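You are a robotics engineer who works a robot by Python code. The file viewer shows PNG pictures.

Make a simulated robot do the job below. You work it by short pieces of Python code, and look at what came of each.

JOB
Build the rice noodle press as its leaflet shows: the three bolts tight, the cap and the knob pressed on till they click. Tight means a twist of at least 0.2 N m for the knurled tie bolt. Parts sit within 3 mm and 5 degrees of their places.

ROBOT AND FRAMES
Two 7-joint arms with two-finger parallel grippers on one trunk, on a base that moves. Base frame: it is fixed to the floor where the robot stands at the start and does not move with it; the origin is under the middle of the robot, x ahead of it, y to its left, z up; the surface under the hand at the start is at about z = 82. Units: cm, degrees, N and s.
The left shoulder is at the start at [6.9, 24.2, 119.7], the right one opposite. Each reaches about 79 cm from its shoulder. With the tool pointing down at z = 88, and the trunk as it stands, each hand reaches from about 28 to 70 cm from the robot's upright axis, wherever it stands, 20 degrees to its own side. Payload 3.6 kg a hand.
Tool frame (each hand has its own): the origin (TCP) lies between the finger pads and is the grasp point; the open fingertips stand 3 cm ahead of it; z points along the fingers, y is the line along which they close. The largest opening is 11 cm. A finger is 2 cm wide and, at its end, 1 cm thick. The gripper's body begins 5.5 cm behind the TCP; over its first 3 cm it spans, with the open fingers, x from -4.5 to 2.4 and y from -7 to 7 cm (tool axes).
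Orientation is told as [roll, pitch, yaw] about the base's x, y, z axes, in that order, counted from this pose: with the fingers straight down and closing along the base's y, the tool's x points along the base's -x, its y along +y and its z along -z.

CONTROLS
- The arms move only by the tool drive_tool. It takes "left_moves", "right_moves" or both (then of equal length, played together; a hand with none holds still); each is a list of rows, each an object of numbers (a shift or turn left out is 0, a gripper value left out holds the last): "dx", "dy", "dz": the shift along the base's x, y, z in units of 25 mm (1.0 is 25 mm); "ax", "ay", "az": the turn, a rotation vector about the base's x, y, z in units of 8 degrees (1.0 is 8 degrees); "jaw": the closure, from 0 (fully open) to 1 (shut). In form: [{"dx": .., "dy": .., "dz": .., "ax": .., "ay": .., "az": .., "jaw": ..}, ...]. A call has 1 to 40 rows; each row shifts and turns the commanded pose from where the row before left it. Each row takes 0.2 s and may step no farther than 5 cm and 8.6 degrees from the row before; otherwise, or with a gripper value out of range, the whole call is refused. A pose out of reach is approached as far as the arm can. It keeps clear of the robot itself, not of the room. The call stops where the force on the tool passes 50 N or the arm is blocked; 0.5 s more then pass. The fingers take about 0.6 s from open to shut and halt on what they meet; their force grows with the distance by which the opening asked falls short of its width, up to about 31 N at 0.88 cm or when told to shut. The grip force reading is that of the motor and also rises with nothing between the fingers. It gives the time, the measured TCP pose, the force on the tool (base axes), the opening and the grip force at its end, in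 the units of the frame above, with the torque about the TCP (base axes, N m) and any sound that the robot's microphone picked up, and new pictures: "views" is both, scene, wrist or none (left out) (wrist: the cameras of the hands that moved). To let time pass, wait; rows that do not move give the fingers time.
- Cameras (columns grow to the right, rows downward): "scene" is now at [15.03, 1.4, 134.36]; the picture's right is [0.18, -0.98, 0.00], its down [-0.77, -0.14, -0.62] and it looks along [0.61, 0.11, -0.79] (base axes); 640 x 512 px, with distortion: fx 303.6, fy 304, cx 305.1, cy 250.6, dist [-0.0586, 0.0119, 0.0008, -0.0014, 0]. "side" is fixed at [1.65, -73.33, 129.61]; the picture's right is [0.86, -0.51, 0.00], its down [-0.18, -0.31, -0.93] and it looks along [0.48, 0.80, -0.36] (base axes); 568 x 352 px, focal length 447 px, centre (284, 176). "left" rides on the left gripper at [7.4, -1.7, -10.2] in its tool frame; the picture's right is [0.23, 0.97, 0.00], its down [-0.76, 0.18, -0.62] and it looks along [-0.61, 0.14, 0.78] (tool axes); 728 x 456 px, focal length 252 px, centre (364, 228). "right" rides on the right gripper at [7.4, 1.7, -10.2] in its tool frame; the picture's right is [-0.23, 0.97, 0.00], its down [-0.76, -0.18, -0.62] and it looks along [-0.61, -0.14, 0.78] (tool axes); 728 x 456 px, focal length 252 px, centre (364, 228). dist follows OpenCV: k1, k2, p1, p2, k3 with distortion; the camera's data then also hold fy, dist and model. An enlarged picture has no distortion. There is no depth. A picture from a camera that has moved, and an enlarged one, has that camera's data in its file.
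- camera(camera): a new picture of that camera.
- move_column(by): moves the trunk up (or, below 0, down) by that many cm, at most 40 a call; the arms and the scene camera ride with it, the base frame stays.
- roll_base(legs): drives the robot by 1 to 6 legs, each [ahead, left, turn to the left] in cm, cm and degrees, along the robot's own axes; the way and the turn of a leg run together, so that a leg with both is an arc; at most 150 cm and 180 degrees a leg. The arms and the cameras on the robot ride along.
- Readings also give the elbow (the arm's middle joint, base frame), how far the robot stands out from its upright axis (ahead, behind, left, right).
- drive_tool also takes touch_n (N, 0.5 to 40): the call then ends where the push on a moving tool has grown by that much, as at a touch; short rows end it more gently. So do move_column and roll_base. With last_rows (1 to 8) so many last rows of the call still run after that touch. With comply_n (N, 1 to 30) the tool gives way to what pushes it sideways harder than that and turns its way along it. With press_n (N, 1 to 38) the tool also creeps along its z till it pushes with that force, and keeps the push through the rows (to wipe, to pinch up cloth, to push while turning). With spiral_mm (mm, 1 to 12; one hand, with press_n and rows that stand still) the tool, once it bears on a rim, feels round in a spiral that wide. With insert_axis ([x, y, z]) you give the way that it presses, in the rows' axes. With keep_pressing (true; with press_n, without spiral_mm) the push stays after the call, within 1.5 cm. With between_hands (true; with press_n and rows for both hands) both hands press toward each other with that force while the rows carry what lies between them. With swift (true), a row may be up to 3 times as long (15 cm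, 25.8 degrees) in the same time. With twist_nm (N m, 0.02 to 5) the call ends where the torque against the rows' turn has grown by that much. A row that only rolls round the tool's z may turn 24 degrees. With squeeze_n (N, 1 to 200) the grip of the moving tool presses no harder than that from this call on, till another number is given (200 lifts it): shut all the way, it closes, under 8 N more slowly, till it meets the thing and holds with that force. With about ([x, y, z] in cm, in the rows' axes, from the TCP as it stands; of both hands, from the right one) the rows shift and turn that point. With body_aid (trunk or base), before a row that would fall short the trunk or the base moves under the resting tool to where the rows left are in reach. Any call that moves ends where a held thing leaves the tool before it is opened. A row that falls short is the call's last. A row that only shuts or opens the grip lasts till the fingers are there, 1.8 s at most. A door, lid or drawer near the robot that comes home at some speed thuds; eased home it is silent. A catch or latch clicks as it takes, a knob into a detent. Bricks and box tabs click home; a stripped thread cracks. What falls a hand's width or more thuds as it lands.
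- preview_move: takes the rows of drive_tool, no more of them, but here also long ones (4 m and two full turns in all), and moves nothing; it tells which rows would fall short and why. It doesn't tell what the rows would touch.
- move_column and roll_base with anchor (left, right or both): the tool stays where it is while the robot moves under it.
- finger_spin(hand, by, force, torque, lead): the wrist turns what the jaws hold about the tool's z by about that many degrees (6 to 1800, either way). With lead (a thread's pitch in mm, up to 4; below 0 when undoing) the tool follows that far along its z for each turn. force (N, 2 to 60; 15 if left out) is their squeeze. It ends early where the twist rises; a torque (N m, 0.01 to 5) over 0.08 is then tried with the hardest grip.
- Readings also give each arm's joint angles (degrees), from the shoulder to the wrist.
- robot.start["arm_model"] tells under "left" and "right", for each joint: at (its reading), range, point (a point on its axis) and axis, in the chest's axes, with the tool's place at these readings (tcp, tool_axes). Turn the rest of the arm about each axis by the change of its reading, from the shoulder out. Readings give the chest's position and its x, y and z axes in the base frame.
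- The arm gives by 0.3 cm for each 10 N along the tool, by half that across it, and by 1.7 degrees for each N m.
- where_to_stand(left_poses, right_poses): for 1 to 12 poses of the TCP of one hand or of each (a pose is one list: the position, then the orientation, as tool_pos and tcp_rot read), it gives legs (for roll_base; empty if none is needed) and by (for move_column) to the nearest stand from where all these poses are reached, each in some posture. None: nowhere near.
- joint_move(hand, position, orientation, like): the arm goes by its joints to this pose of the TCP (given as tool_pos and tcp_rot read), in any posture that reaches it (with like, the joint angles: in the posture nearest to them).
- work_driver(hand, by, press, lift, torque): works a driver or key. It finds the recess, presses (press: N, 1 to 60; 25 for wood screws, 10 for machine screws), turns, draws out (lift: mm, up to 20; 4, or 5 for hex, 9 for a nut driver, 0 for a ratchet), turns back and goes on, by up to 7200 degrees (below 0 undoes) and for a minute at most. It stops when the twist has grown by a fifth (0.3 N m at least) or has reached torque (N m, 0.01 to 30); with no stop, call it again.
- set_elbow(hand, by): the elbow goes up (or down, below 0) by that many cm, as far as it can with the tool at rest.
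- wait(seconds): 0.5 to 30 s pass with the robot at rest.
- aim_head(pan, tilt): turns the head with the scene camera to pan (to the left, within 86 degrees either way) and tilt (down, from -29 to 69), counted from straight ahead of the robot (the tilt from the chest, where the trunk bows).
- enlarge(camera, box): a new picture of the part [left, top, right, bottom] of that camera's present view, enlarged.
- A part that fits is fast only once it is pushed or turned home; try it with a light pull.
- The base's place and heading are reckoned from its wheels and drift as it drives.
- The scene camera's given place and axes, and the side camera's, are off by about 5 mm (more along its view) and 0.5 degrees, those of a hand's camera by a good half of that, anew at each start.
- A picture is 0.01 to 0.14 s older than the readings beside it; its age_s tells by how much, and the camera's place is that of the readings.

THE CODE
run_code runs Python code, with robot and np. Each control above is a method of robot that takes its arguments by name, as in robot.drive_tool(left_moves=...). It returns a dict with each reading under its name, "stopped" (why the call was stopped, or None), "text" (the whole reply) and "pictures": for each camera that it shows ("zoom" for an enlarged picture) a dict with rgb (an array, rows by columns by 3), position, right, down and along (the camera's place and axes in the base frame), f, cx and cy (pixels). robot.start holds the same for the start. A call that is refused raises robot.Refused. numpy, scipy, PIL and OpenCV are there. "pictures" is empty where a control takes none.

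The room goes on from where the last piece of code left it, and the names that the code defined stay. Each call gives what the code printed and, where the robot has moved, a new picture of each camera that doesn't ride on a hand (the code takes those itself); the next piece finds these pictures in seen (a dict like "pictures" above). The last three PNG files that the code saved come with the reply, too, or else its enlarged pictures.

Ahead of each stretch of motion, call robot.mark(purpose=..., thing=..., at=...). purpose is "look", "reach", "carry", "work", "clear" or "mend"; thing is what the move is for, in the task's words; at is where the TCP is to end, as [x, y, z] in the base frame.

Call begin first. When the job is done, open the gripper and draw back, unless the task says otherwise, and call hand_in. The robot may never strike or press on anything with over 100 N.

Request:
begin()

```text
The code runs in /workdir/runs/start0.
time_s: 0.0
left_tool_pos: [33.57, 39.86, 111.75]
left_tcp_rot: [-0.1, 0.1, 0.0]
left_force: [-1.1, -0.3, -0.1]
left_wrist_torque: [-0.03, 0.01, -0.01]
left_finger_gap: 11.0
left_grasp_force: 0.0
left_joint angles: [65.7, 85.0, -32.9, 125.3, 161.5, -146.0, 100.0]
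left_elbow: [11.56, 54.82, 119.28]
right_tool_pos: [34.7, 3.45, 119.26]
right_tcp_rot: [0.1, 0.2, 0.1]
right_force: [0.8, 0.1, -0.7]
right_wrist_torque: [0.01, -0.03, 0.0]
right_finger_gap: 11.02
right_grasp_force: 0.0
right_joint angles: [128.6, 7.6, -86.7, 99.3, -95.3, 112.1, -123.5]
right_elbow: [33.7, -25.37, 135.85]
trunk travel left (down, up): [-31.2, 45.1]
robot x, y, heading: [0.04, 0.13, 0.3]
stands out: [41.8, 27.0, 62.0, 31.1]
chest position: [4.98, -0.01, 119.88]
chest axes: [[0.9906, 0.0, -0.1371], [0.0, 1.0, -0.0002], [0.1371, 0.0002, 0.9906]]
head pan, tilt: [10.1, 51.8]
at 0 s; pictures: scene, side
```

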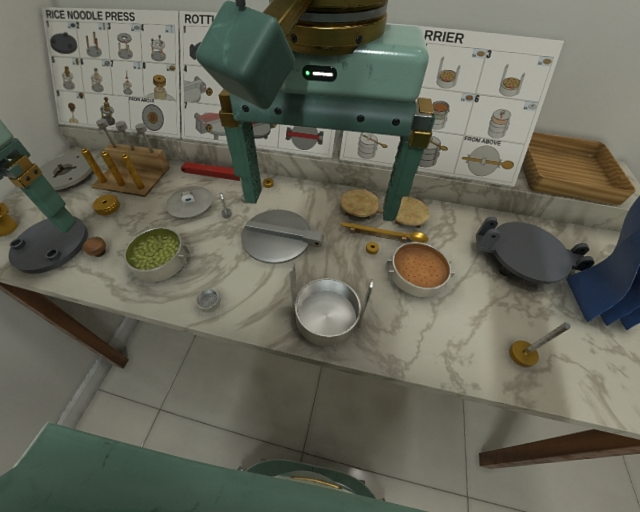

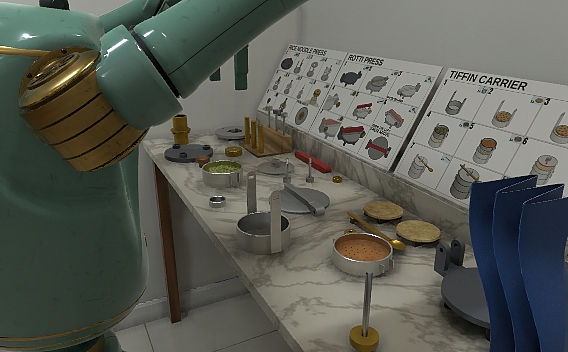

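```python
from PIL import Image
import cv2, json
def save(p,name): Image.fromarray(p['rgb']).save(name)
print(robot.start.keys())
r=robot.enlarge(camera='scene',box=[35,0,190,145]); print(r['text']); save(r['pictures']['zoom'],'a.png')
r=robot.enlarge(camera='side',box=[250,35,355,135]); save(r['pictures']['zoom'],'b.png')
r=robot.enlarge(camera='side',box=[140,100,320,220]); save(r['pictures']['zoom'],'c.png')
print(robot.start['arm_model'])
```

```text
dict_keys(['stopped', 'text', 'time_s', 'left_tool_pos', 'left_tcp_rot', 'left_force', 'left_wrist_torque', 'left_finger_gap', 'left_grasp_force', 'left_joint angles', 'left_elbow', 'right_tool_pos', 'right_tcp_rot', 'right_force', 'right_wrist_torque', 'right_finger_gap', 'right_grasp_force', 'right_joint angles', 'right_elbow', 'trunk travel left (down, up)', 'robot x, y, heading', 'stands out', 'chest position', 'chest axes', 'head pan, tilt', 'pictures', 'arm_model'])
3.19 times; it has an f, cx and cy of its own
{'left': {'at': [65.7, 85.03, -32.89, 125.27, 161.46, -146.04, 100.02], 'range': [[-66.0, 170.0], [-23.0, 147.0], [-147.0, 147.0], [2.0, 144.0], [-164.0, 164.0], [-164.0, 164.0], [-172.0, 172.0]], 'point': [[1.94, 17.34, 0.02], [1.94, 24.15, 0.03], [2.68, 33.47, -0.31], [6.85, 55.09, 0.5], [14.34, 51.73, 5.61], [26.85, 39.71, 14.69], [27.61, 39.71, 9.25]], 'axis': [[0.0, -1.0, -0.0002], [0.4111, -0.0002, 0.9116], [-0.0789, -0.9963, 0.0354], [0.5394, -0.0725, -0.8389], [-0.6389, 0.6137, -0.4638], [-0.9134, 0.15, 0.3784], [-0.1373, -0.0001, 0.9905]], 'slides': [False, False, False, False, False, False, False], 'tcp': [29.46, 39.71, -4.13], 'tool_axes': [[-0.9905, -0.0008, -0.1372], [-0.0008, 1.0, 0.0], [0.1373, 0.0001, -0.9905]]}, 'right': {'at': [128.6, 7.59, -86.75, 99.34, -95.27, 112.1, -123.45], 'range':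 [[-66.0, 170.0], [-23.0, 147.0], [-147.0, 147.0], [2.0, 144.0], [-164.0, 164.0], [-164.0, 164.0], [-172.0, 172.0]], 'point': [[1.94, -17.39, 0.02], [1.95, -24.2, 0.02], [9.19, -25.43, 5.81], [26.3, -25.44, 19.69], [28.02, -16.15, 21.76], [26.86, 3.39, 22.24], [27.61, 3.4, 16.8]], 'axis': [[0.0, -1.0, -0.0002], [0.6243, 0.0002, -0.7812], [0.7744, -0.1322, 0.6188], [-0.6291, -0.0565, 0.7753], [-0.059, 0.9979, 0.0248], [-0.6478, 0.4776, -0.5935], [0.1359, 0.0006, -0.9907]], 'slides': [False, False, False, False, False, False, False], 'tcp': [29.45, 3.4, 3.42], 'tool_axes': [[-0.9907, 0.0, -0.136], [-0.0001, 1.0, 0.0006], [0.1359, 0.0006, -0.9907]]}}
at 0 s; pictures: a.png, b.png, c.png
```

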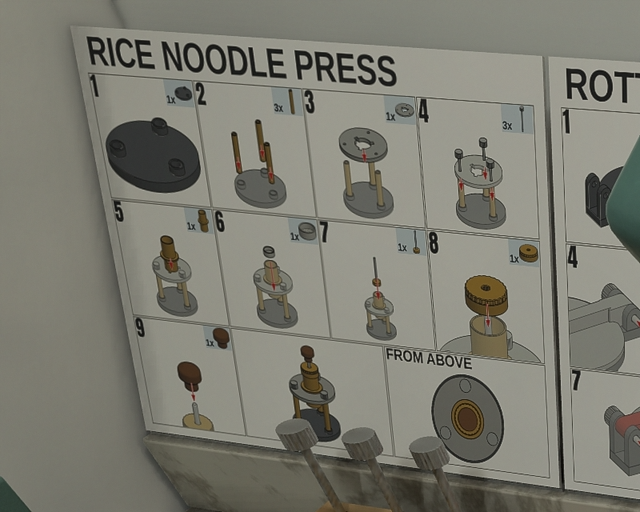

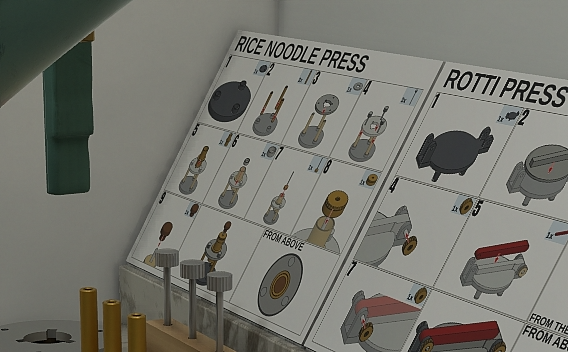

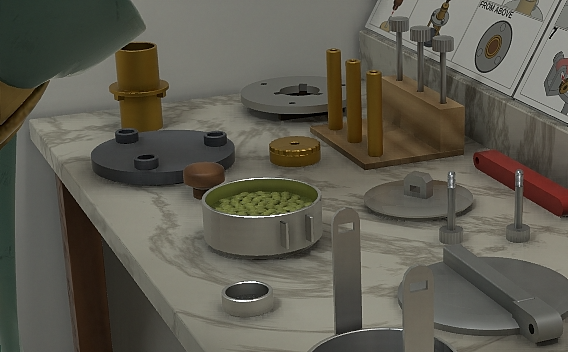

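```python
def zoom(cam,box,name=None):
    r=robot.enlarge(camera=cam,box=list(box)); p=r['pictures']['zoom']
    if name: save(p,name)
    return p
def big(p,name,s=2):
    im=Image.fromarray(p['rgb']); im.resize((im.width*s,im.height*s),Image.LANCZOS).save(name)
big(zoom('scene',[45,18,115,64]),'a.png')
big(zoom('scene',[110,18,180,68]),'b.png')
big(zoom('scene',[50,55,118,100]),'c.png')
```

```text
at 0 s; pictures: a.png, b.png, c.png
```

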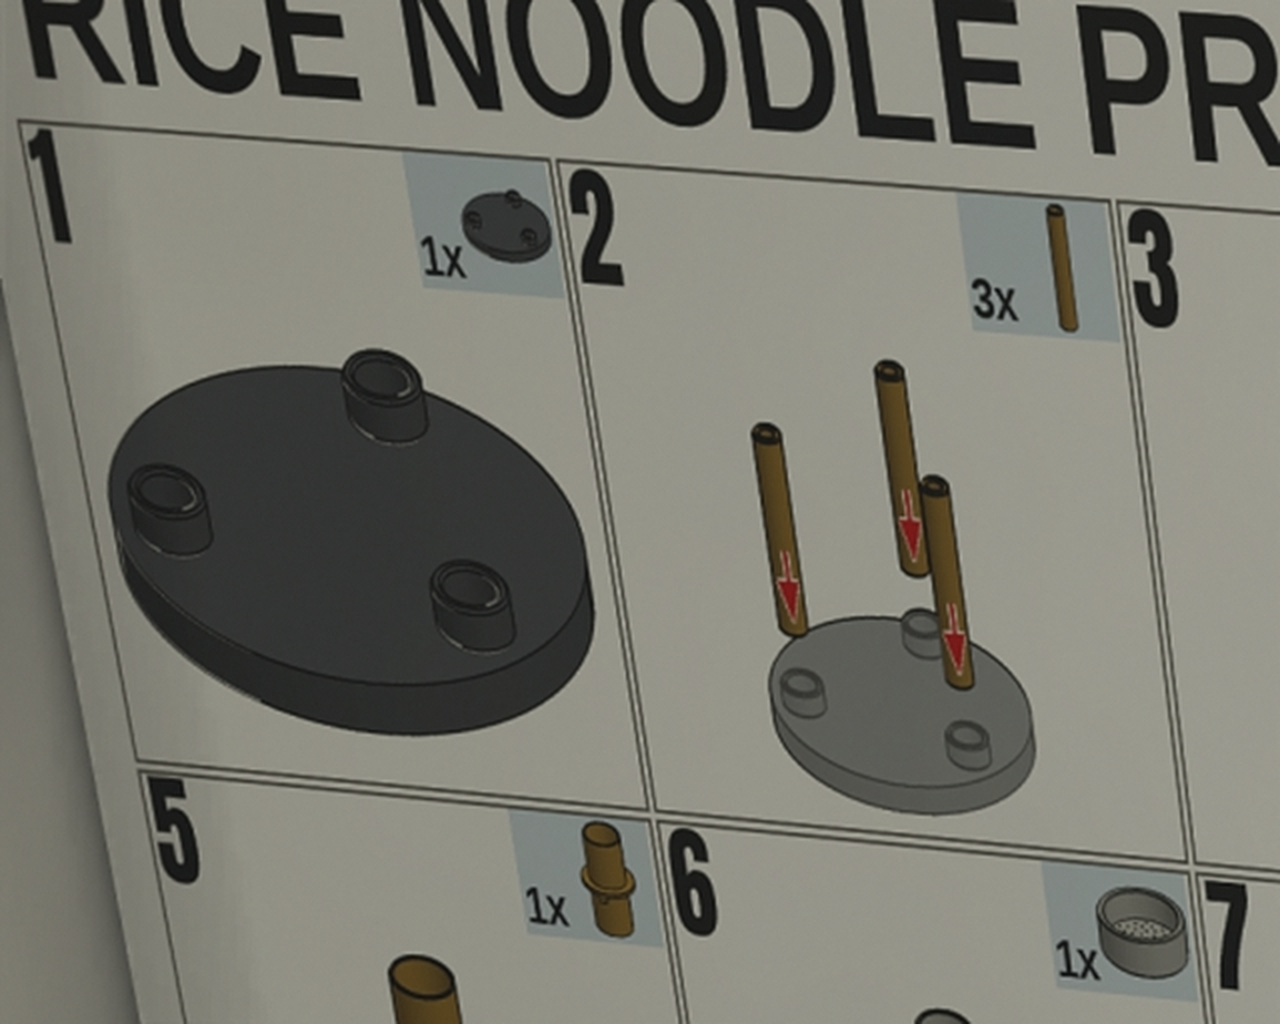

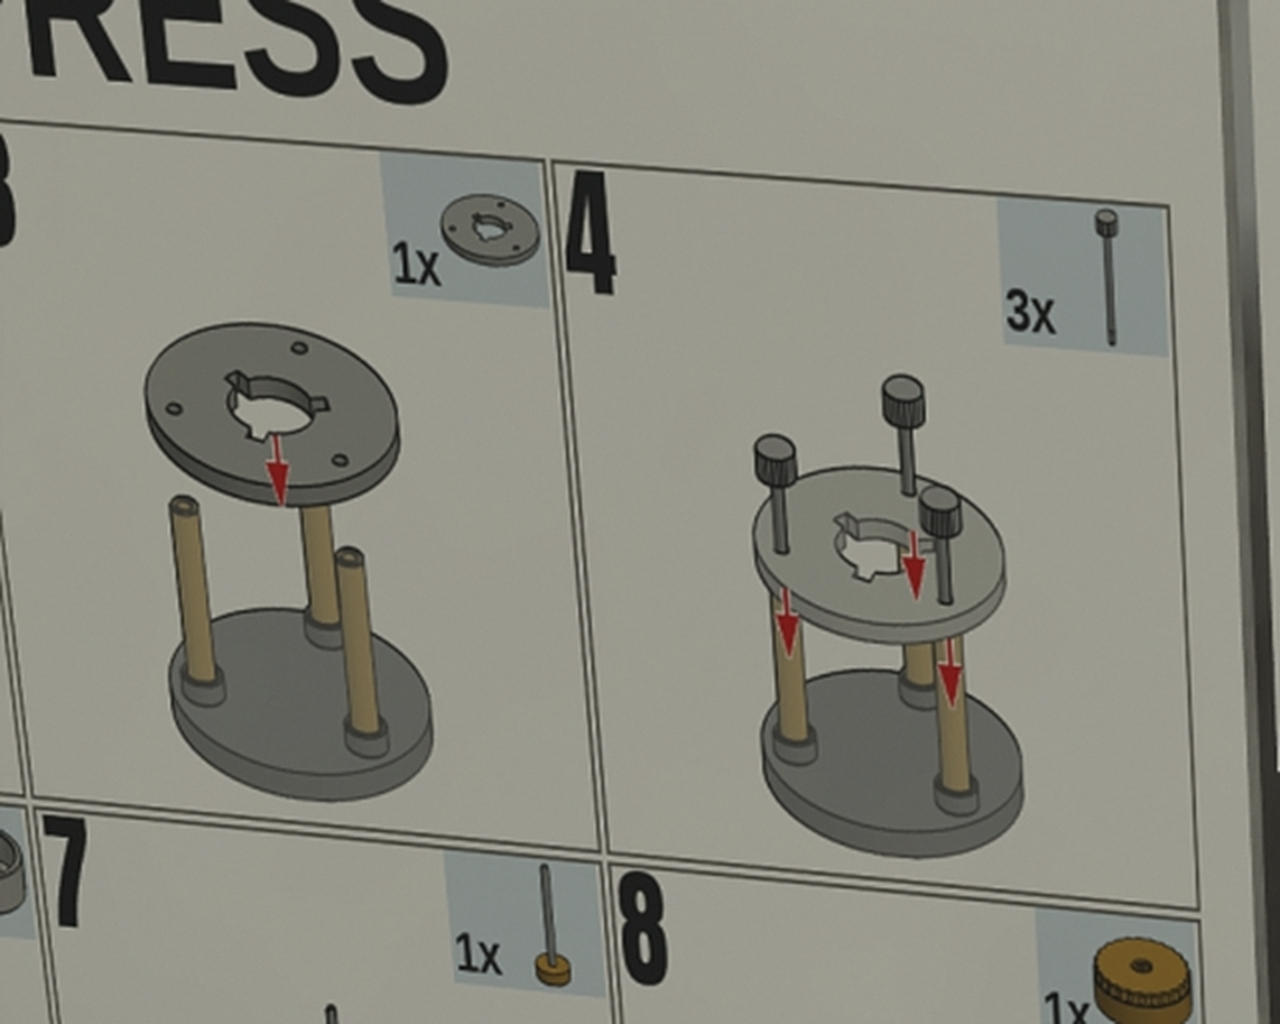

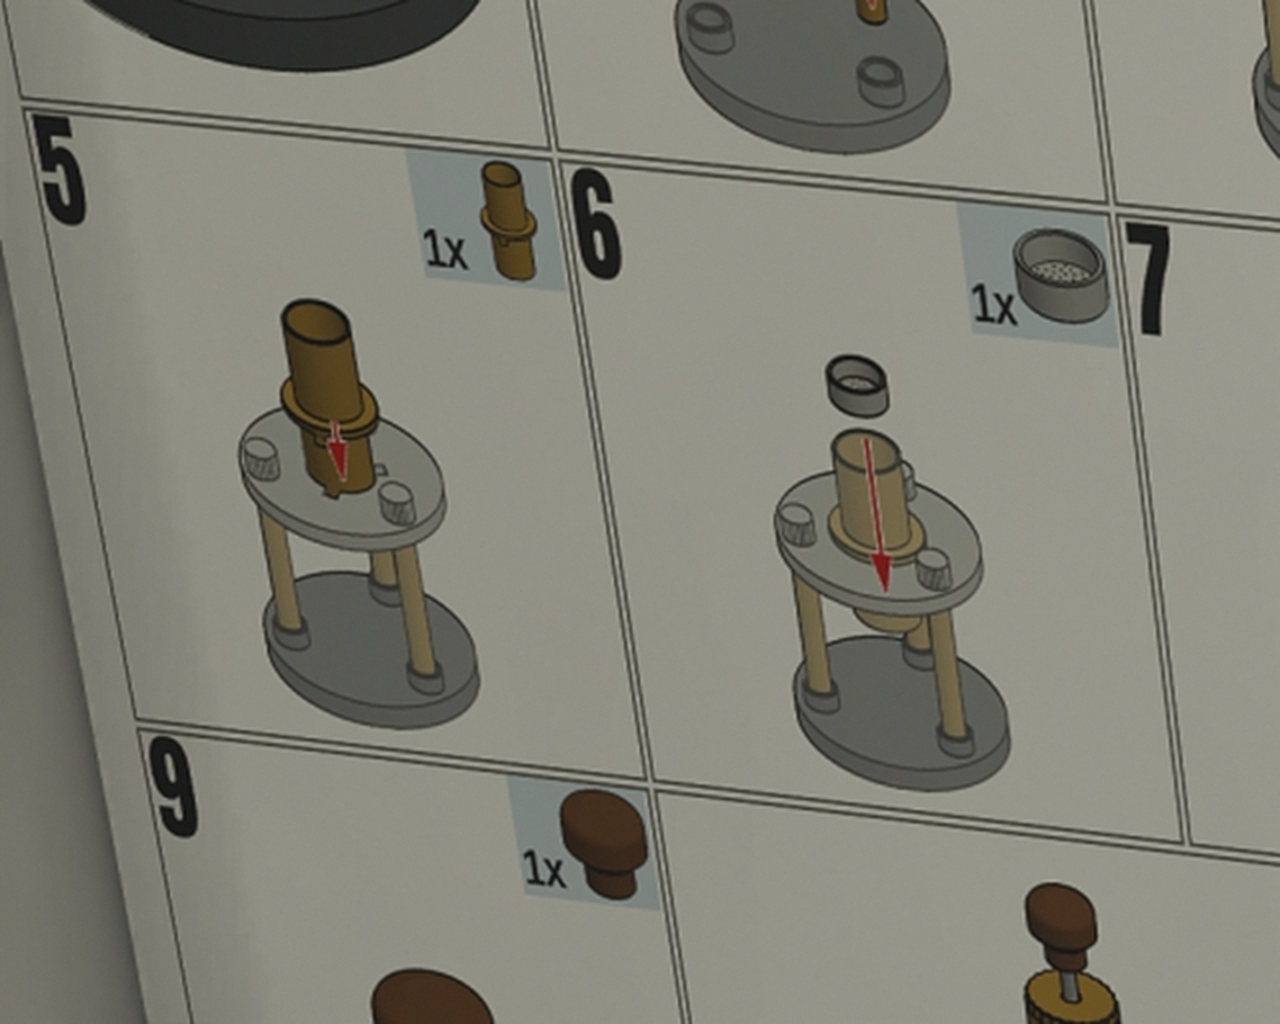

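```python
big(zoom('scene',[112,58,180,104]),'a.png')
big(zoom('scene',[55,92,125,132]),'b.png')
big(zoom('scene',[122,92,182,138]),'c.png')
```

```text
at 0 s; pictures: a.png, b.png, c.png
```

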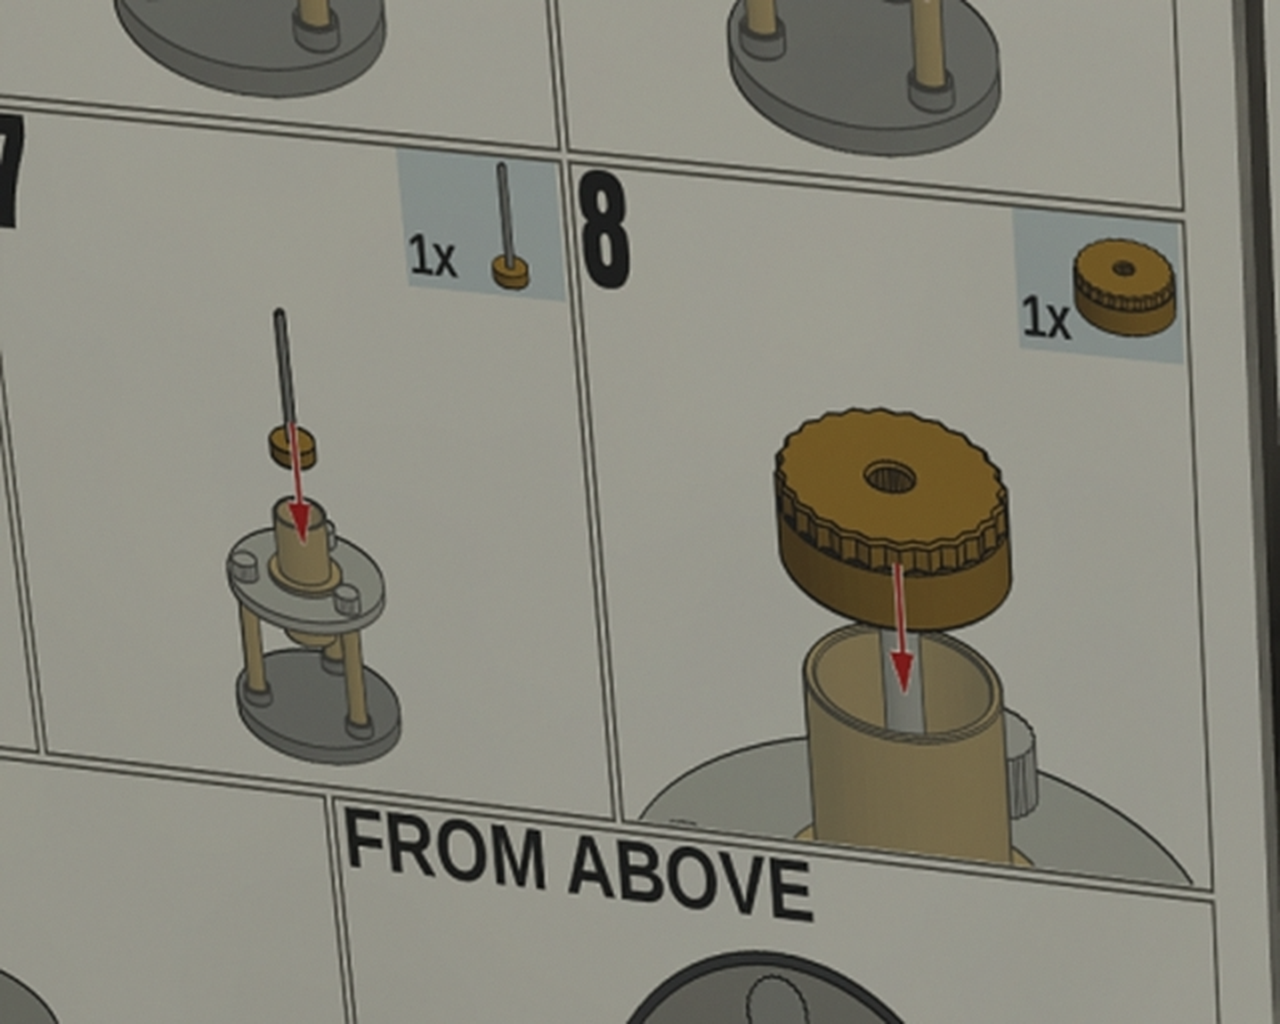

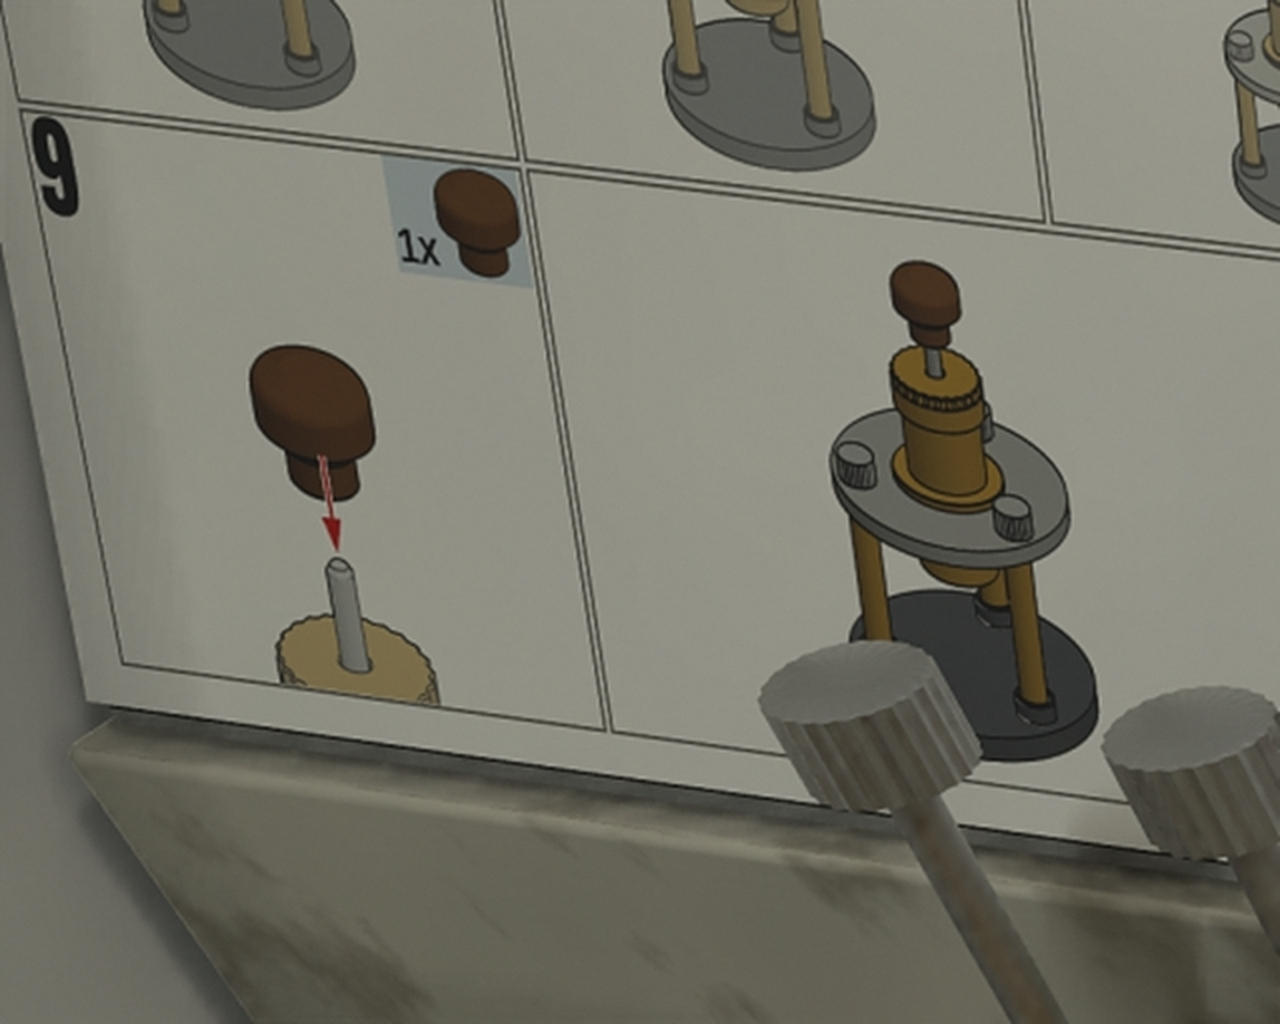

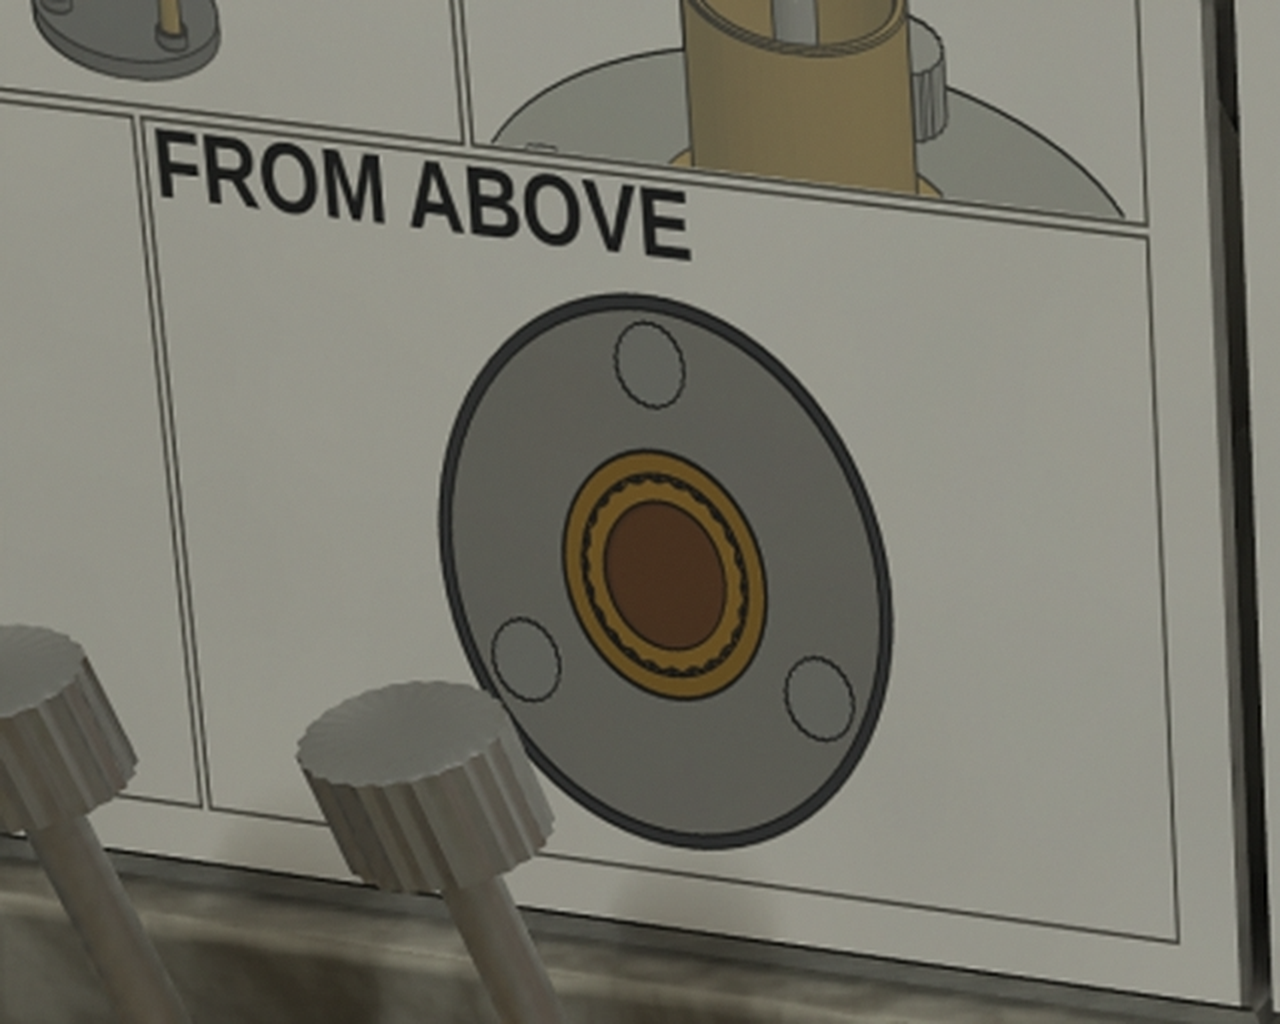

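```python
L0=robot.camera(camera='left')['pictures']['left']; big(L0,'a.png')
R0=robot.camera(camera='right')['pictures']['right']; big(R0,'b.png')
print({k:v for k,v in L0.items() if k!='rgb'})
S0=robot.start['pictures']['scene'];D0=robot.start['pictures']['side']
print({k:v for k,v in S0.items() if k!='rgb'})
print({k:v for k,v in D0.items() if k!='rgb'})
z=zoom('scene',[0,120,190,290]);big(z,'c.png');print({k:v for k,v in z.items() if k!='rgb'})
```

```text
{'position': array([ 26.04,  37.91, 121.92]), 'right': array([-2.273e-01,  9.738e-01, -8.000e-04]), 'down': array([0.7613, 0.1783, 0.6234]), 'along': array([ 0.6072,  0.1411, -0.782 ]), 'f': 252.2, 'cx': 364.0, 'cy': 228.0, 'age_s': 0.045}
{'position': array([ 15.03,   1.4 , 134.36]), 'right': array([ 1.761e-01, -9.844e-01,  1.000e-04]), 'down': array([-0.7734, -0.1385, -0.6186]), 'along': array([ 0.609 ,  0.1089, -0.7857]), 'f': 303.6, 'cx': 305.1, 'cy': 250.6, 'fy': 304.0, 'dist': array([-0.0586,  0.0119,  0.0008, -0.0014,  0.    ]), 'model': 'radial', 'age_s': 0.051}
{'position': array([  1.65, -73.33, 129.61]), 'right': array([ 0.8608, -0.509 ,  0.    ]), 'down': array([-0.1818, -0.3075, -0.934 ]), 'along': array([ 0.4754,  0.804 , -0.3572]), 'f': 447.2, 'cx': 284.0, 'cy': 176.0, 'age_s': 0.047}
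{'position': array([ 15.03,   1.4 , 134.36]), 'right': array([ 1.761e-01, -9.844e-01,  1.000e-04]), 'down': array([-0.7734, -0.1385, -0.6186]), 'along': array([ 0.609 ,  0.1089, -0.7857]), 'f': 866.6, 'cx': 945.1, 'cy': 394.8, 'age_s': 0.051}
at 0 s; pictures: a.png, b.png, c.png
```

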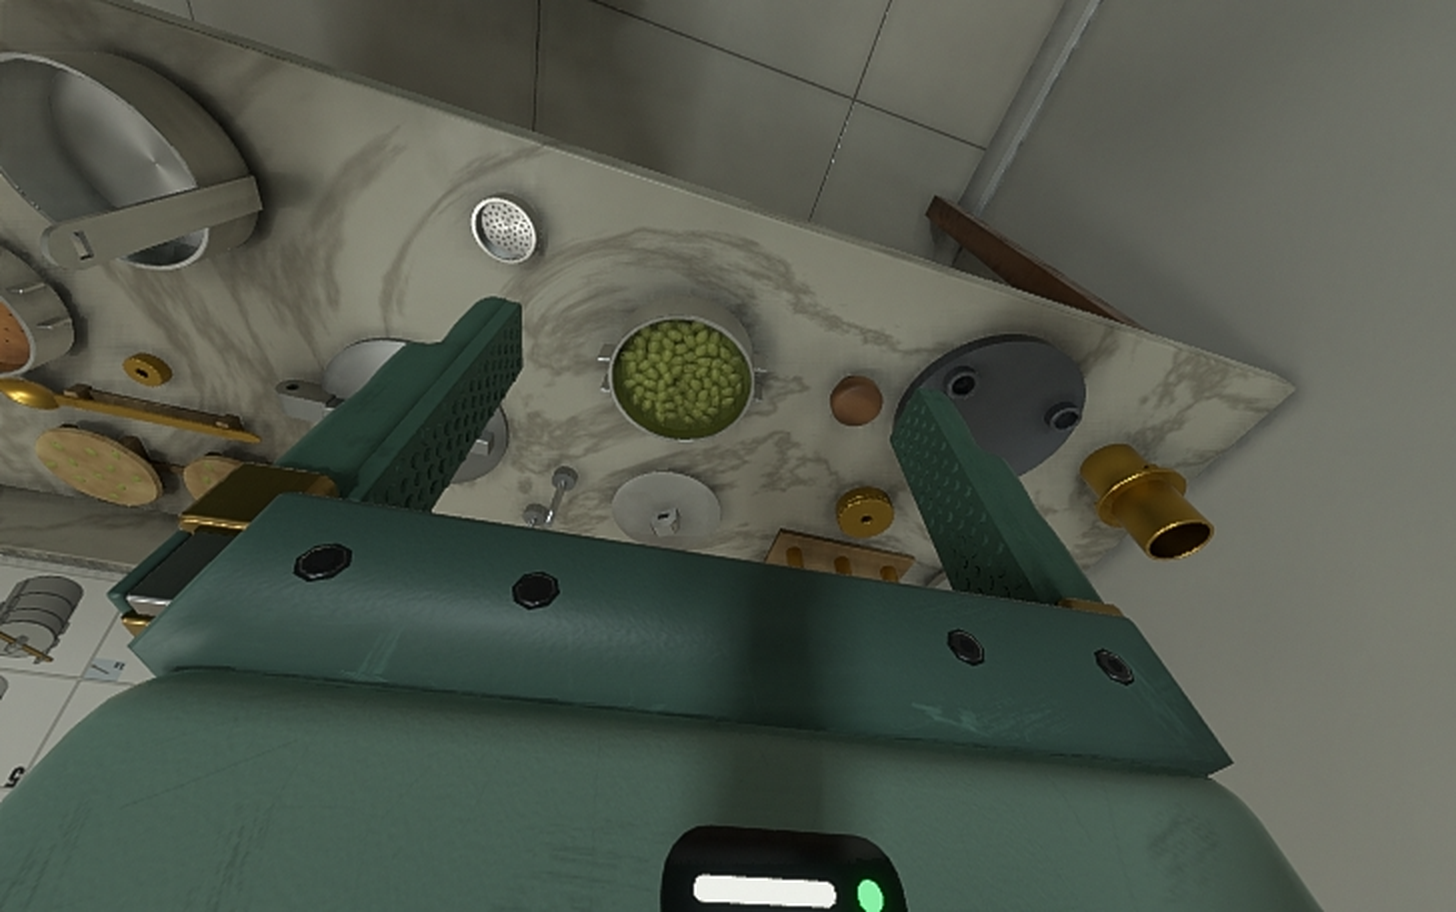

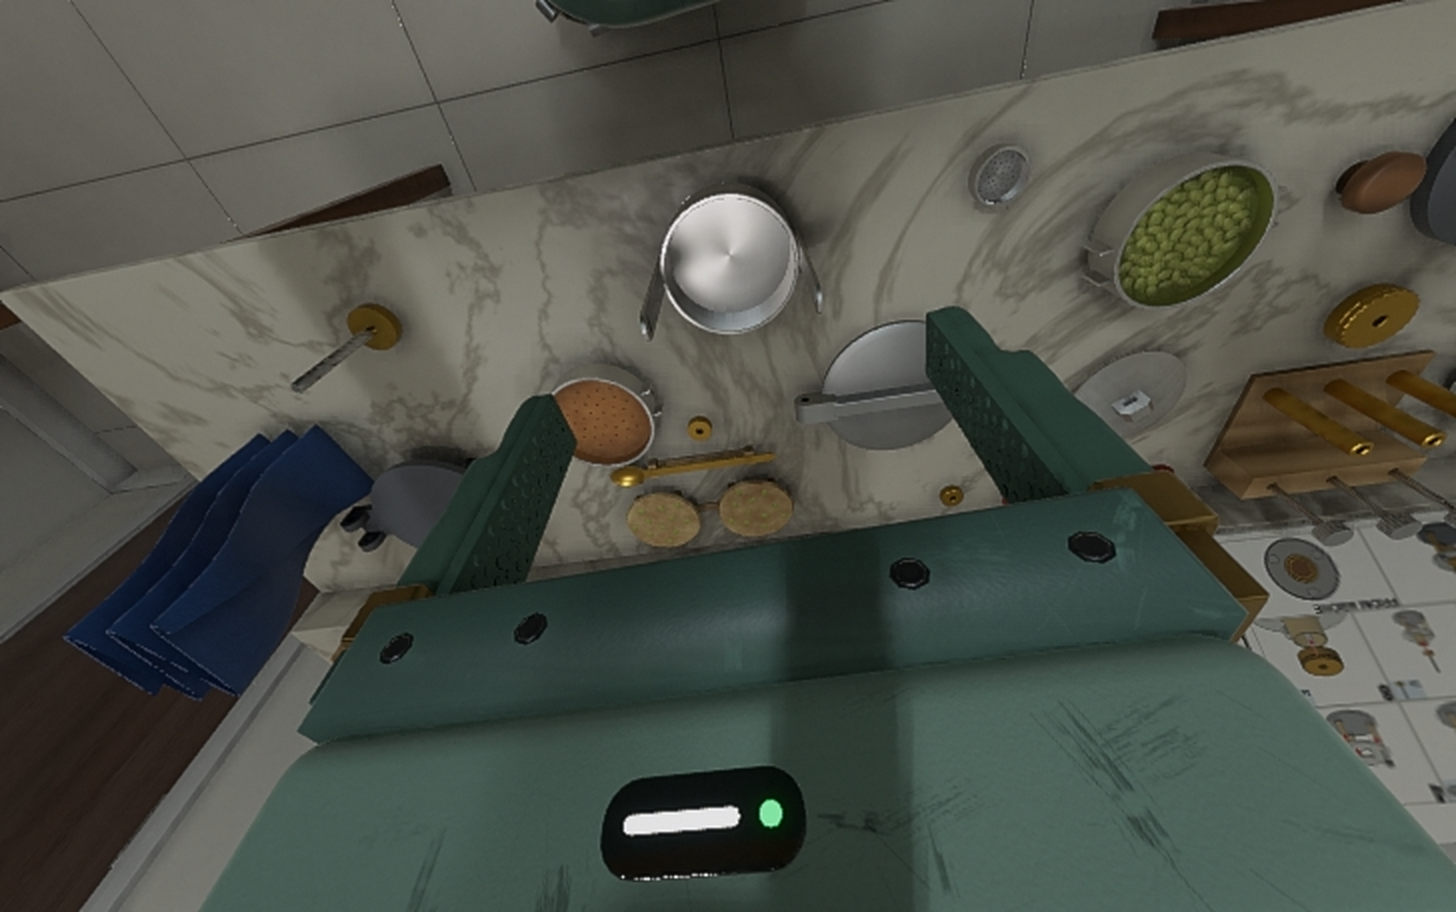

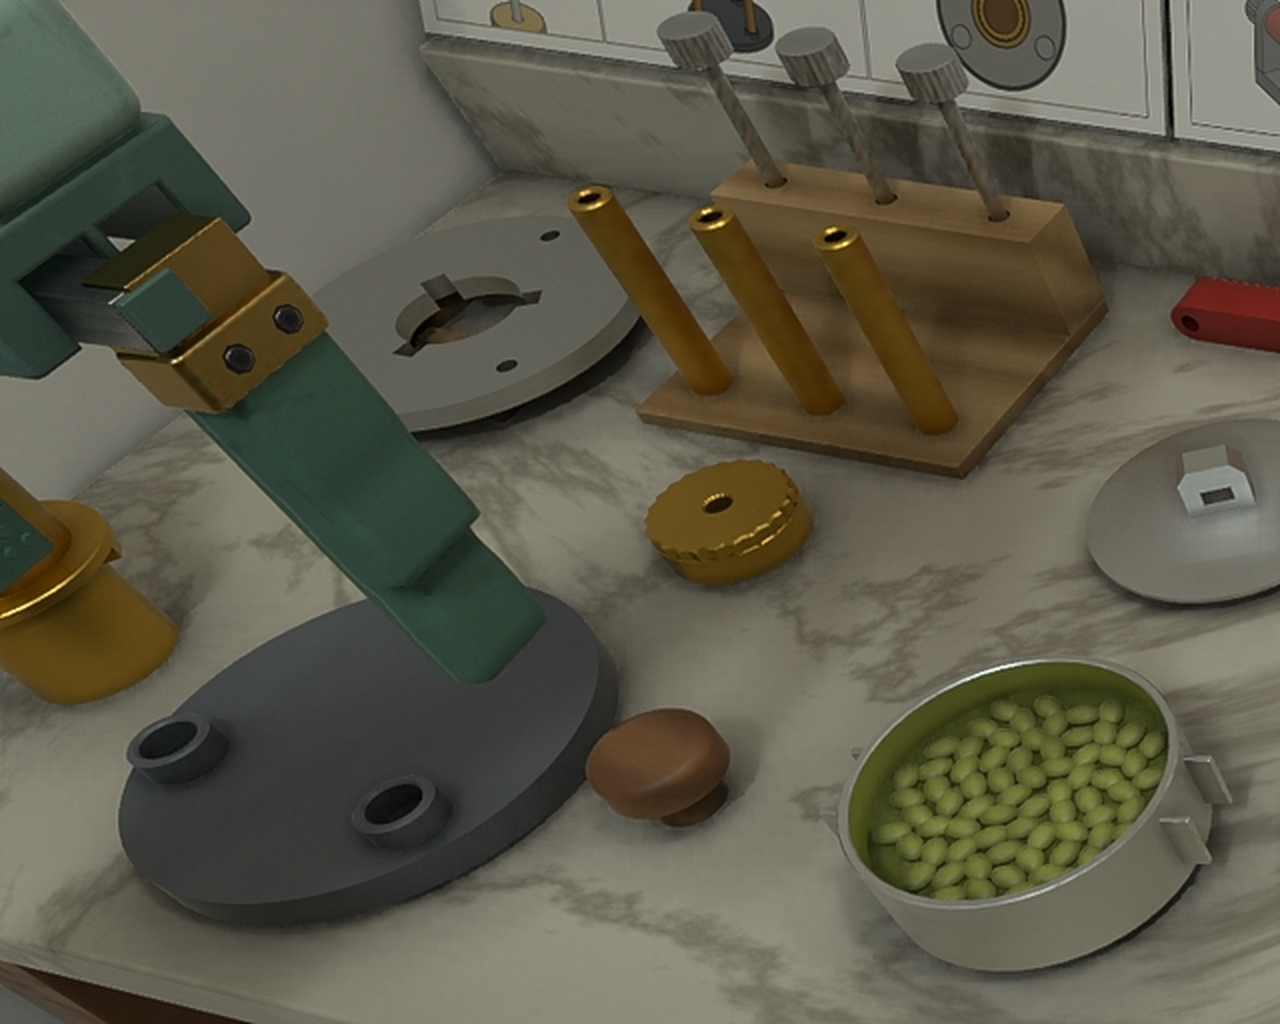

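```python
from scipy.spatial.transform import Rotation as Rot
from scipy.optimize import least_squares
np.set_printoptions(precision=2,suppress=True,linewidth=150)
def ray(p,u,v):
    if 'dist' in p:
        K=np.array([[p['f'],0,p['cx']],[0,p['fy'],p['cy']],[0,0,1.]])
        x,y=cv2.undistortPoints(np.array([[[u,v]]],float),K,np.array(p['dist']))[0,0]
    else: x,y=(u-p['cx'])/p['f'],(v-p['cy'])/p['f']
    d=x*np.array(p['right'])+y*np.array(p['down'])+np.array(p['along'])
    return np.array(p['position'],float),d/np.linalg.norm(d)
def onz(p,u,v,z):
    o,d=ray(p,u,v); return o+d*(z-o[2])/d[2]
def proj(p,P):
    P=np.atleast_2d(P)-np.array(p['position'])
    c=np.stack([P@p['right'],P@p['down'],P@p['along']],1)
    if 'dist' in p:
        K=np.array([[p['f'],0,p['cx']],[0,p['fy'],p['cy']],[0,0,1.]])
        return cv2.projectPoints(c,np.zeros(3),np.zeros(3),K,np.array(p['dist']))[0][:,0]
    return np.stack([p['cx']+p['f']*c[:,0]/c[:,2],p['cy']+p['f']*c[:,1]/c[:,2]],1)
def tri(*obs):
    A=np.zeros((3,3));b=np.zeros(3);rs=[]
    for p,u,v in obs:
        o,d=ray(p,u,v);M=np.eye(3)-np.outer(d,d);A+=M;b+=M@o;rs.append((o,M))
    X=np.linalg.solve(A,b)
    return X,[round(float(np.linalg.norm(M@(X-o))),2) for o,M in rs]
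Z1=z
Z2=zoom('side',[140,100,320,220])
for n,a,b in [('post1',(591,199),(333.5,50)),('post2',(711,217),(353,61)),('post3',(836,238),(374.5,72)),('bolt1',(690,28),(399,18)),('bolt2',(808,43),(420,27)),('bolt3',(930,59),(443,38)),('cap',(717,502),(294.5,142.5)),('knob',(657,745),(203,167)),('sockA',(169,742),(126,131)),('sockB',(395,806),(146,158)),('ring',(462,315),(295,89))]:
    print(n,*tri((Z1,a[0]/2,a[1]/2),(Z2,*b)))
print('die',tri((L0,252,115),(Z2,247,291),(R0,501,87)))
print('plunger top',tri((S0,567,326),(R0,148,193.5),(D0,368.5,275)))
print('plunger foot',tri((S0,525,352),(R0,186,165)))
print('barrel top',tri((L0,590,269),(Z2,136,47)))
print('corner',tri((L0,647,193),(Z2,30,121)))
print('edge',onz(S0,0,283,82),onz(S0,639,432,82),onz(S0,300,357,82))
print('back',onz(Z1,250,87,82),onz(Z1,635,139,82))
print('wall floor', onz(L0,1100/2,2/2,0),onz(L0,975/2,205/2,0),onz(S0,120,340,0),onz(S0,70,425,0))
print('sockC',onz(Z2,215,135,84.3))
```

```text
post1 [68.95 66.36 92.65] [0.13, 0.13]
post2 [68.76 60.78 92.54] [0.1, 0.1]
post3 [68.46 54.95 92.5 ] [0.16, 0.16]
bolt1 [77.55 65.64 95.69] [0.17, 0.17]
bolt2 [77.17 59.77 95.75] [0.15, 0.15]
bolt3 [76.99 54.06 95.62] [0.09, 0.09]
cap [60.66 60.22 84.06] [0.09, 0.09]
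knob [46.9  52.88 85.59] [0.03, 0.03]
sockA [44.33 71.3  85.09] [0.1, 0.1]
sockB [43.35 61.4  84.73] [0.11, 0.11]
ring [68.83 77.66 85.3 ] [0.02, 0.02]
die (array([39.6 , 24.59, 83.69]), [0.32, 0.32, 0.22])
plunger top (array([ 39.36, -33.25,  94.3 ]), [0.24, 0.44, 0.22])
plunger foot (array([ 40.23, -34.7 ,  81.62]), [0.22, 0.22])
barrel top (array([50.24, 84.88, 91.37]), [0.46, 0.46])
corner (array([38.1 , 94.  , 81.46]), [0.62, 0.62])
edge [35.72 70.69 82.  ] [ 29.34 -49.39  82.  ] [32.44  5.4  82.  ]
back [83.71 89.06 82.  ] [82.25 44.98 82.  ]
wall floor [  3.75 101.32   0.  ] [39.1  96.97  0.  ] [51.91 95.55  0.  ] [15.4  96.88  0.  ]
sockC [53.69 67.06 84.3 ]
at 0 s; pictures: 014_zoom.png
```

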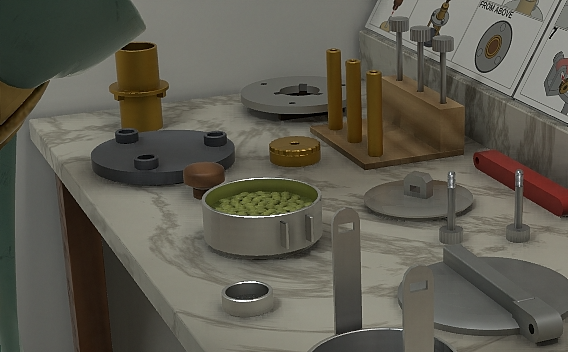

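```python
LP=[[68.9,66.4,93,0,0,0],[68.5,55,93,0,0,0],[77.5,65.6,97,0,0,0],[77,54,110,0,0,0],[68.8,73,87,0,0,0],[50,84.9,92,0,0,0],[47,66.5,110,0,0,0],[43.4,61.4,93,0,0,0],[46.9,52.9,87,0,0,0]]
r=robot.where_to_stand(left_poses=LP);print(r['text'])
r=robot.where_to_stand(left_poses=LP,right_poses=[[47,66.5,113,0,0,60],[47,66.5,104,0,0,60]]);print(r['text'])
r=robot.preview_move(left_moves=[dict(dx=10,dy=-2,dz=-5)]);print(r['text'],r.keys())
r=robot.preview_move(left_moves=[dict(dx=14,dy=-2,dz=-5)]);print(r['text'])
# trunk outline from the side camera
for uv in [(148,265),(143,200),(141,170),(135,300),(120,330),(120,350)]:
    o,d=ray(D0,*uv); print(uv,[o+d*(y-o[1])/d[1] for y in (-12,-6,0)])
big(robot.camera(camera='side')['pictures']['side'],'a.png')
big(zoom('right',[200,0,420,110]),'b.png',1)
print(onz(S0,305,459,25),onz(S0,305,459,15),onz(R0,310,14,25),onz(R0,310,14,15))
```

```text
legs: [[22.5, 15.0, 0.0], [0.0, 0.0, -15.0]]
by: 0.0
legs: [[15.0, 67.5, 0.0], [0.0, 0.0, -30.0]]
by: 10.0
every row is in reach dict_keys(['stopped', 'text', 'every row is in reach', 'pictures'])
left hand would fall short: row 1 (row 1: the arm is stretched; short by 2.5 cm and 0.0 degrees; the last pose is in reach with the trunk moved by -10.0 cm; with body_aid the robot looks for a place from which the rows are in reach)
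(148, 265) [array([ 13.77, -12.  ,  92.5 ]), array([14.96, -6.  , 88.87]), array([16.15,  0.  , 85.24])]
(143, 200) [array([ 14.22, -12.  , 103.26]), array([ 15.45,  -6.  , 100.68]), array([16.67,  0.  , 98.1 ])]
(141, 170) [array([ 14.45, -12.  , 107.84]), array([ 15.7 ,  -6.  , 105.71]), array([ 16.95,   0.  , 103.58])]
(135, 300) [array([ 11.19, -12.  ,  87.07]), array([12.12, -6.  , 82.91]), array([13.06,  0.  , 78.75])]
(120, 330) [array([  8.38, -12.  ,  82.55]), array([ 9.04, -6.  , 77.95]), array([ 9.7 ,  0.  , 73.35])]
(120, 350) [array([  7.92, -12.  ,  78.87]), array([ 8.53, -6.  , 73.91]), array([ 9.14,  0.  , 68.94])]
[20.91  2.41 25.  ] [21.45  2.5  15.  ] [ 20.14 -10.82  25.  ] [ 19.45 -12.34  15.  ]
at 0 s; pictures: scene, side, a.png, b.png
```

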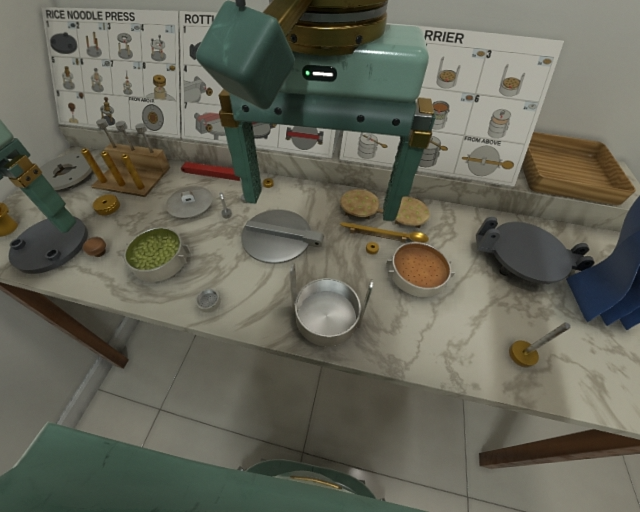

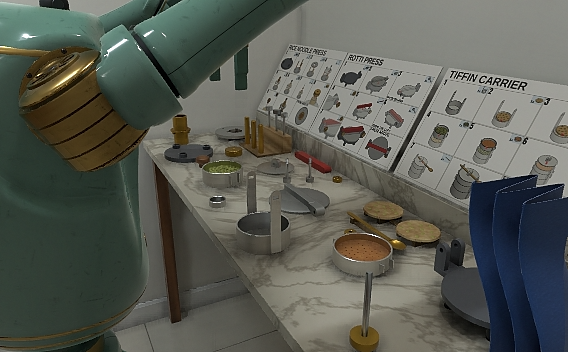

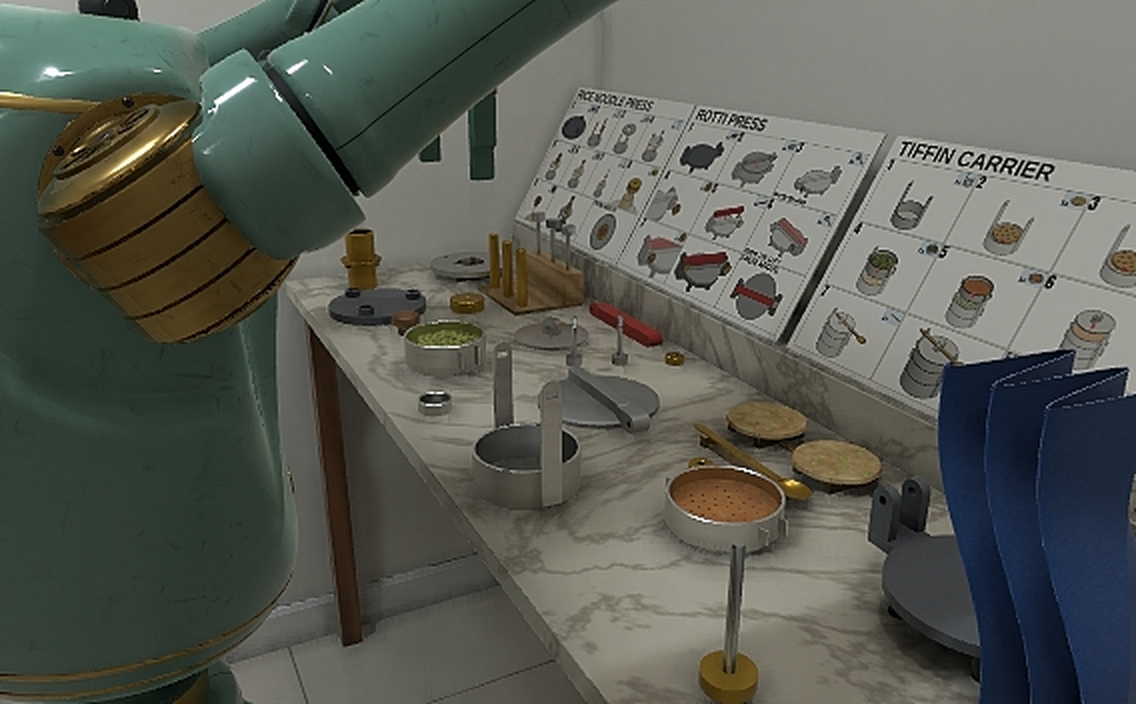

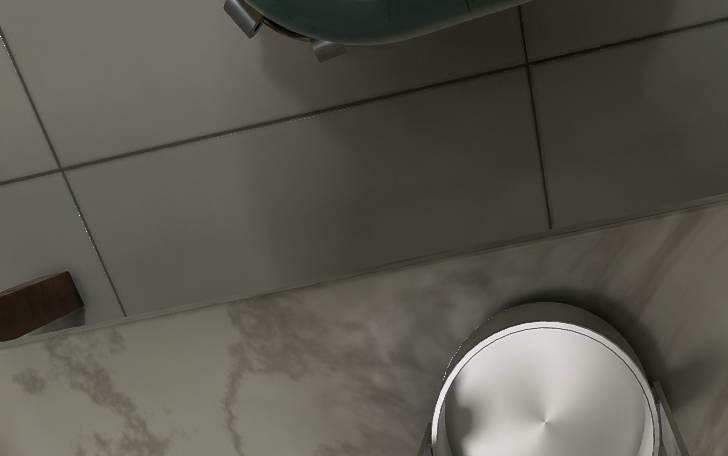

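```python
R00=np.diag([-1.,1,-1])
def Rm(rpy): return Rot.from_euler('xyz',rpy,degrees=True).as_matrix()@R00
def rpy_of(R): return Rot.from_matrix(R@R00).as_euler('xyz',degrees=True)
st=dict(robot.start)
def pose(h): return np.array(st[h+'_tool_pos'],float),Rm(st[h+'_tcp_rot'])
def row(dp,rv,jaw=None):
    d=dict(dx=dp[0]/2.5,dy=dp[1]/2.5,dz=dp[2]/2.5,ax=rv[0]/8,ay=rv[1]/8,az=rv[2]/8)
    d={k:float(v) for k,v in d.items()}
    if jaw is not None: d['jaw']=float(jaw)
    return d
def prev(h,wps):
    p,R=pose(h);rows=[]
    for q,rpy in wps:
        R2=Rm(rpy);rows.append(row(np.array(q)-p,Rot.from_matrix(R2@R.T).as_rotvec(degrees=True)));p=np.array(q,float);R=R2
    return robot.preview_move(**{h+'_moves':rows})['text']
for yaw in (0,-45,-70,-90,-120):
    print('die',yaw,prev('left',[([30,10,100],[0,0,yaw]),([24.6,-5,95],[0,0,yaw]),([24.6,-5,86],[0,0,yaw])]))
for x in (62,63,64,65):
    print('bolt',x,prev('left',[([x,36,97],[0,0,0]),([x,36,106],[0,0,0])]))
print('plunger',prev('right',[([34,-33,103],[0,-45,0]),([38.3,-33.3,93.7],[0,-45,0]),([38.3,-33.3,108],[0,-45,0]),([38,2,108],[0,-45,70]),([32,36,117],[0,-45,70]),([32,36,106],[0,-45,70])]))
Pa=zoom('scene',[500,305,590,377],'a.png');Pb=zoom('side',[305,268,440,352],'b.png');Pc=zoom('right',[120,140,230,210],'c.png')
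```

```text
die 0 left hand would fall short: row 1, 2, 3 (row 1: the arm would meet the other arm; short by 5.3 cm and 0.0 degrees; the last pose is in reach with the trunk moved by 5.0 cm; with body_aid the robot looks for a place from which the rows are in reach)
die -45 left hand would fall short: row 1, 2, 3 (row 1: the arm would meet the other arm; short by 5.3 cm and 7.0 degrees; the last pose is in reach with the trunk moved by 5.0 cm; with body_aid the robot looks for a place from which the rows are in reach)
die -70 left hand would fall short: row 1, 2, 3 (row 1: the arm would meet the other arm; short by 4.7 cm and 11.0 degrees; another posture of the arm reaches the last pose; with body_aid the robot looks for a place from which the rows are in reach)
die -90 left hand would fall short: row 1, 2, 3 (row 1: the arm would meet the other arm; short by 4.8 cm and 13.0 degrees; another posture of the arm reaches the last pose; with body_aid the robot looks for a place from which the rows are in reach)
die -120 left hand would fall short: row 1, 2, 3 (row 1: the arm would meet the other arm; short by 4.8 cm and 18.0 degrees; another posture of the arm reaches the last pose; with body_aid the robot looks for a place from which the rows are in reach)
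bolt 62 every row is in reach
bolt 63 every row is in reach
bolt 64 every row is in reach
bolt 65 every row is in reach
plunger right hand would fall short: row 1, 2, 3, 4, 5, 6 (row 1: joint 4 at its end (1 is at the shoulder); short by 20.5 cm and 23.0 degrees; no clear posture reaches the last pose from here; it does with the base 7.1 cm ahead and 7.1 to the left; it does with the tool turned by [25.0, 7.0, 15.0] degrees about the base axes; with body_aid the robot looks for a place from which the rows are in reach)
at 0 s; pictures: scene, side, a.png, b.png, c.png
```

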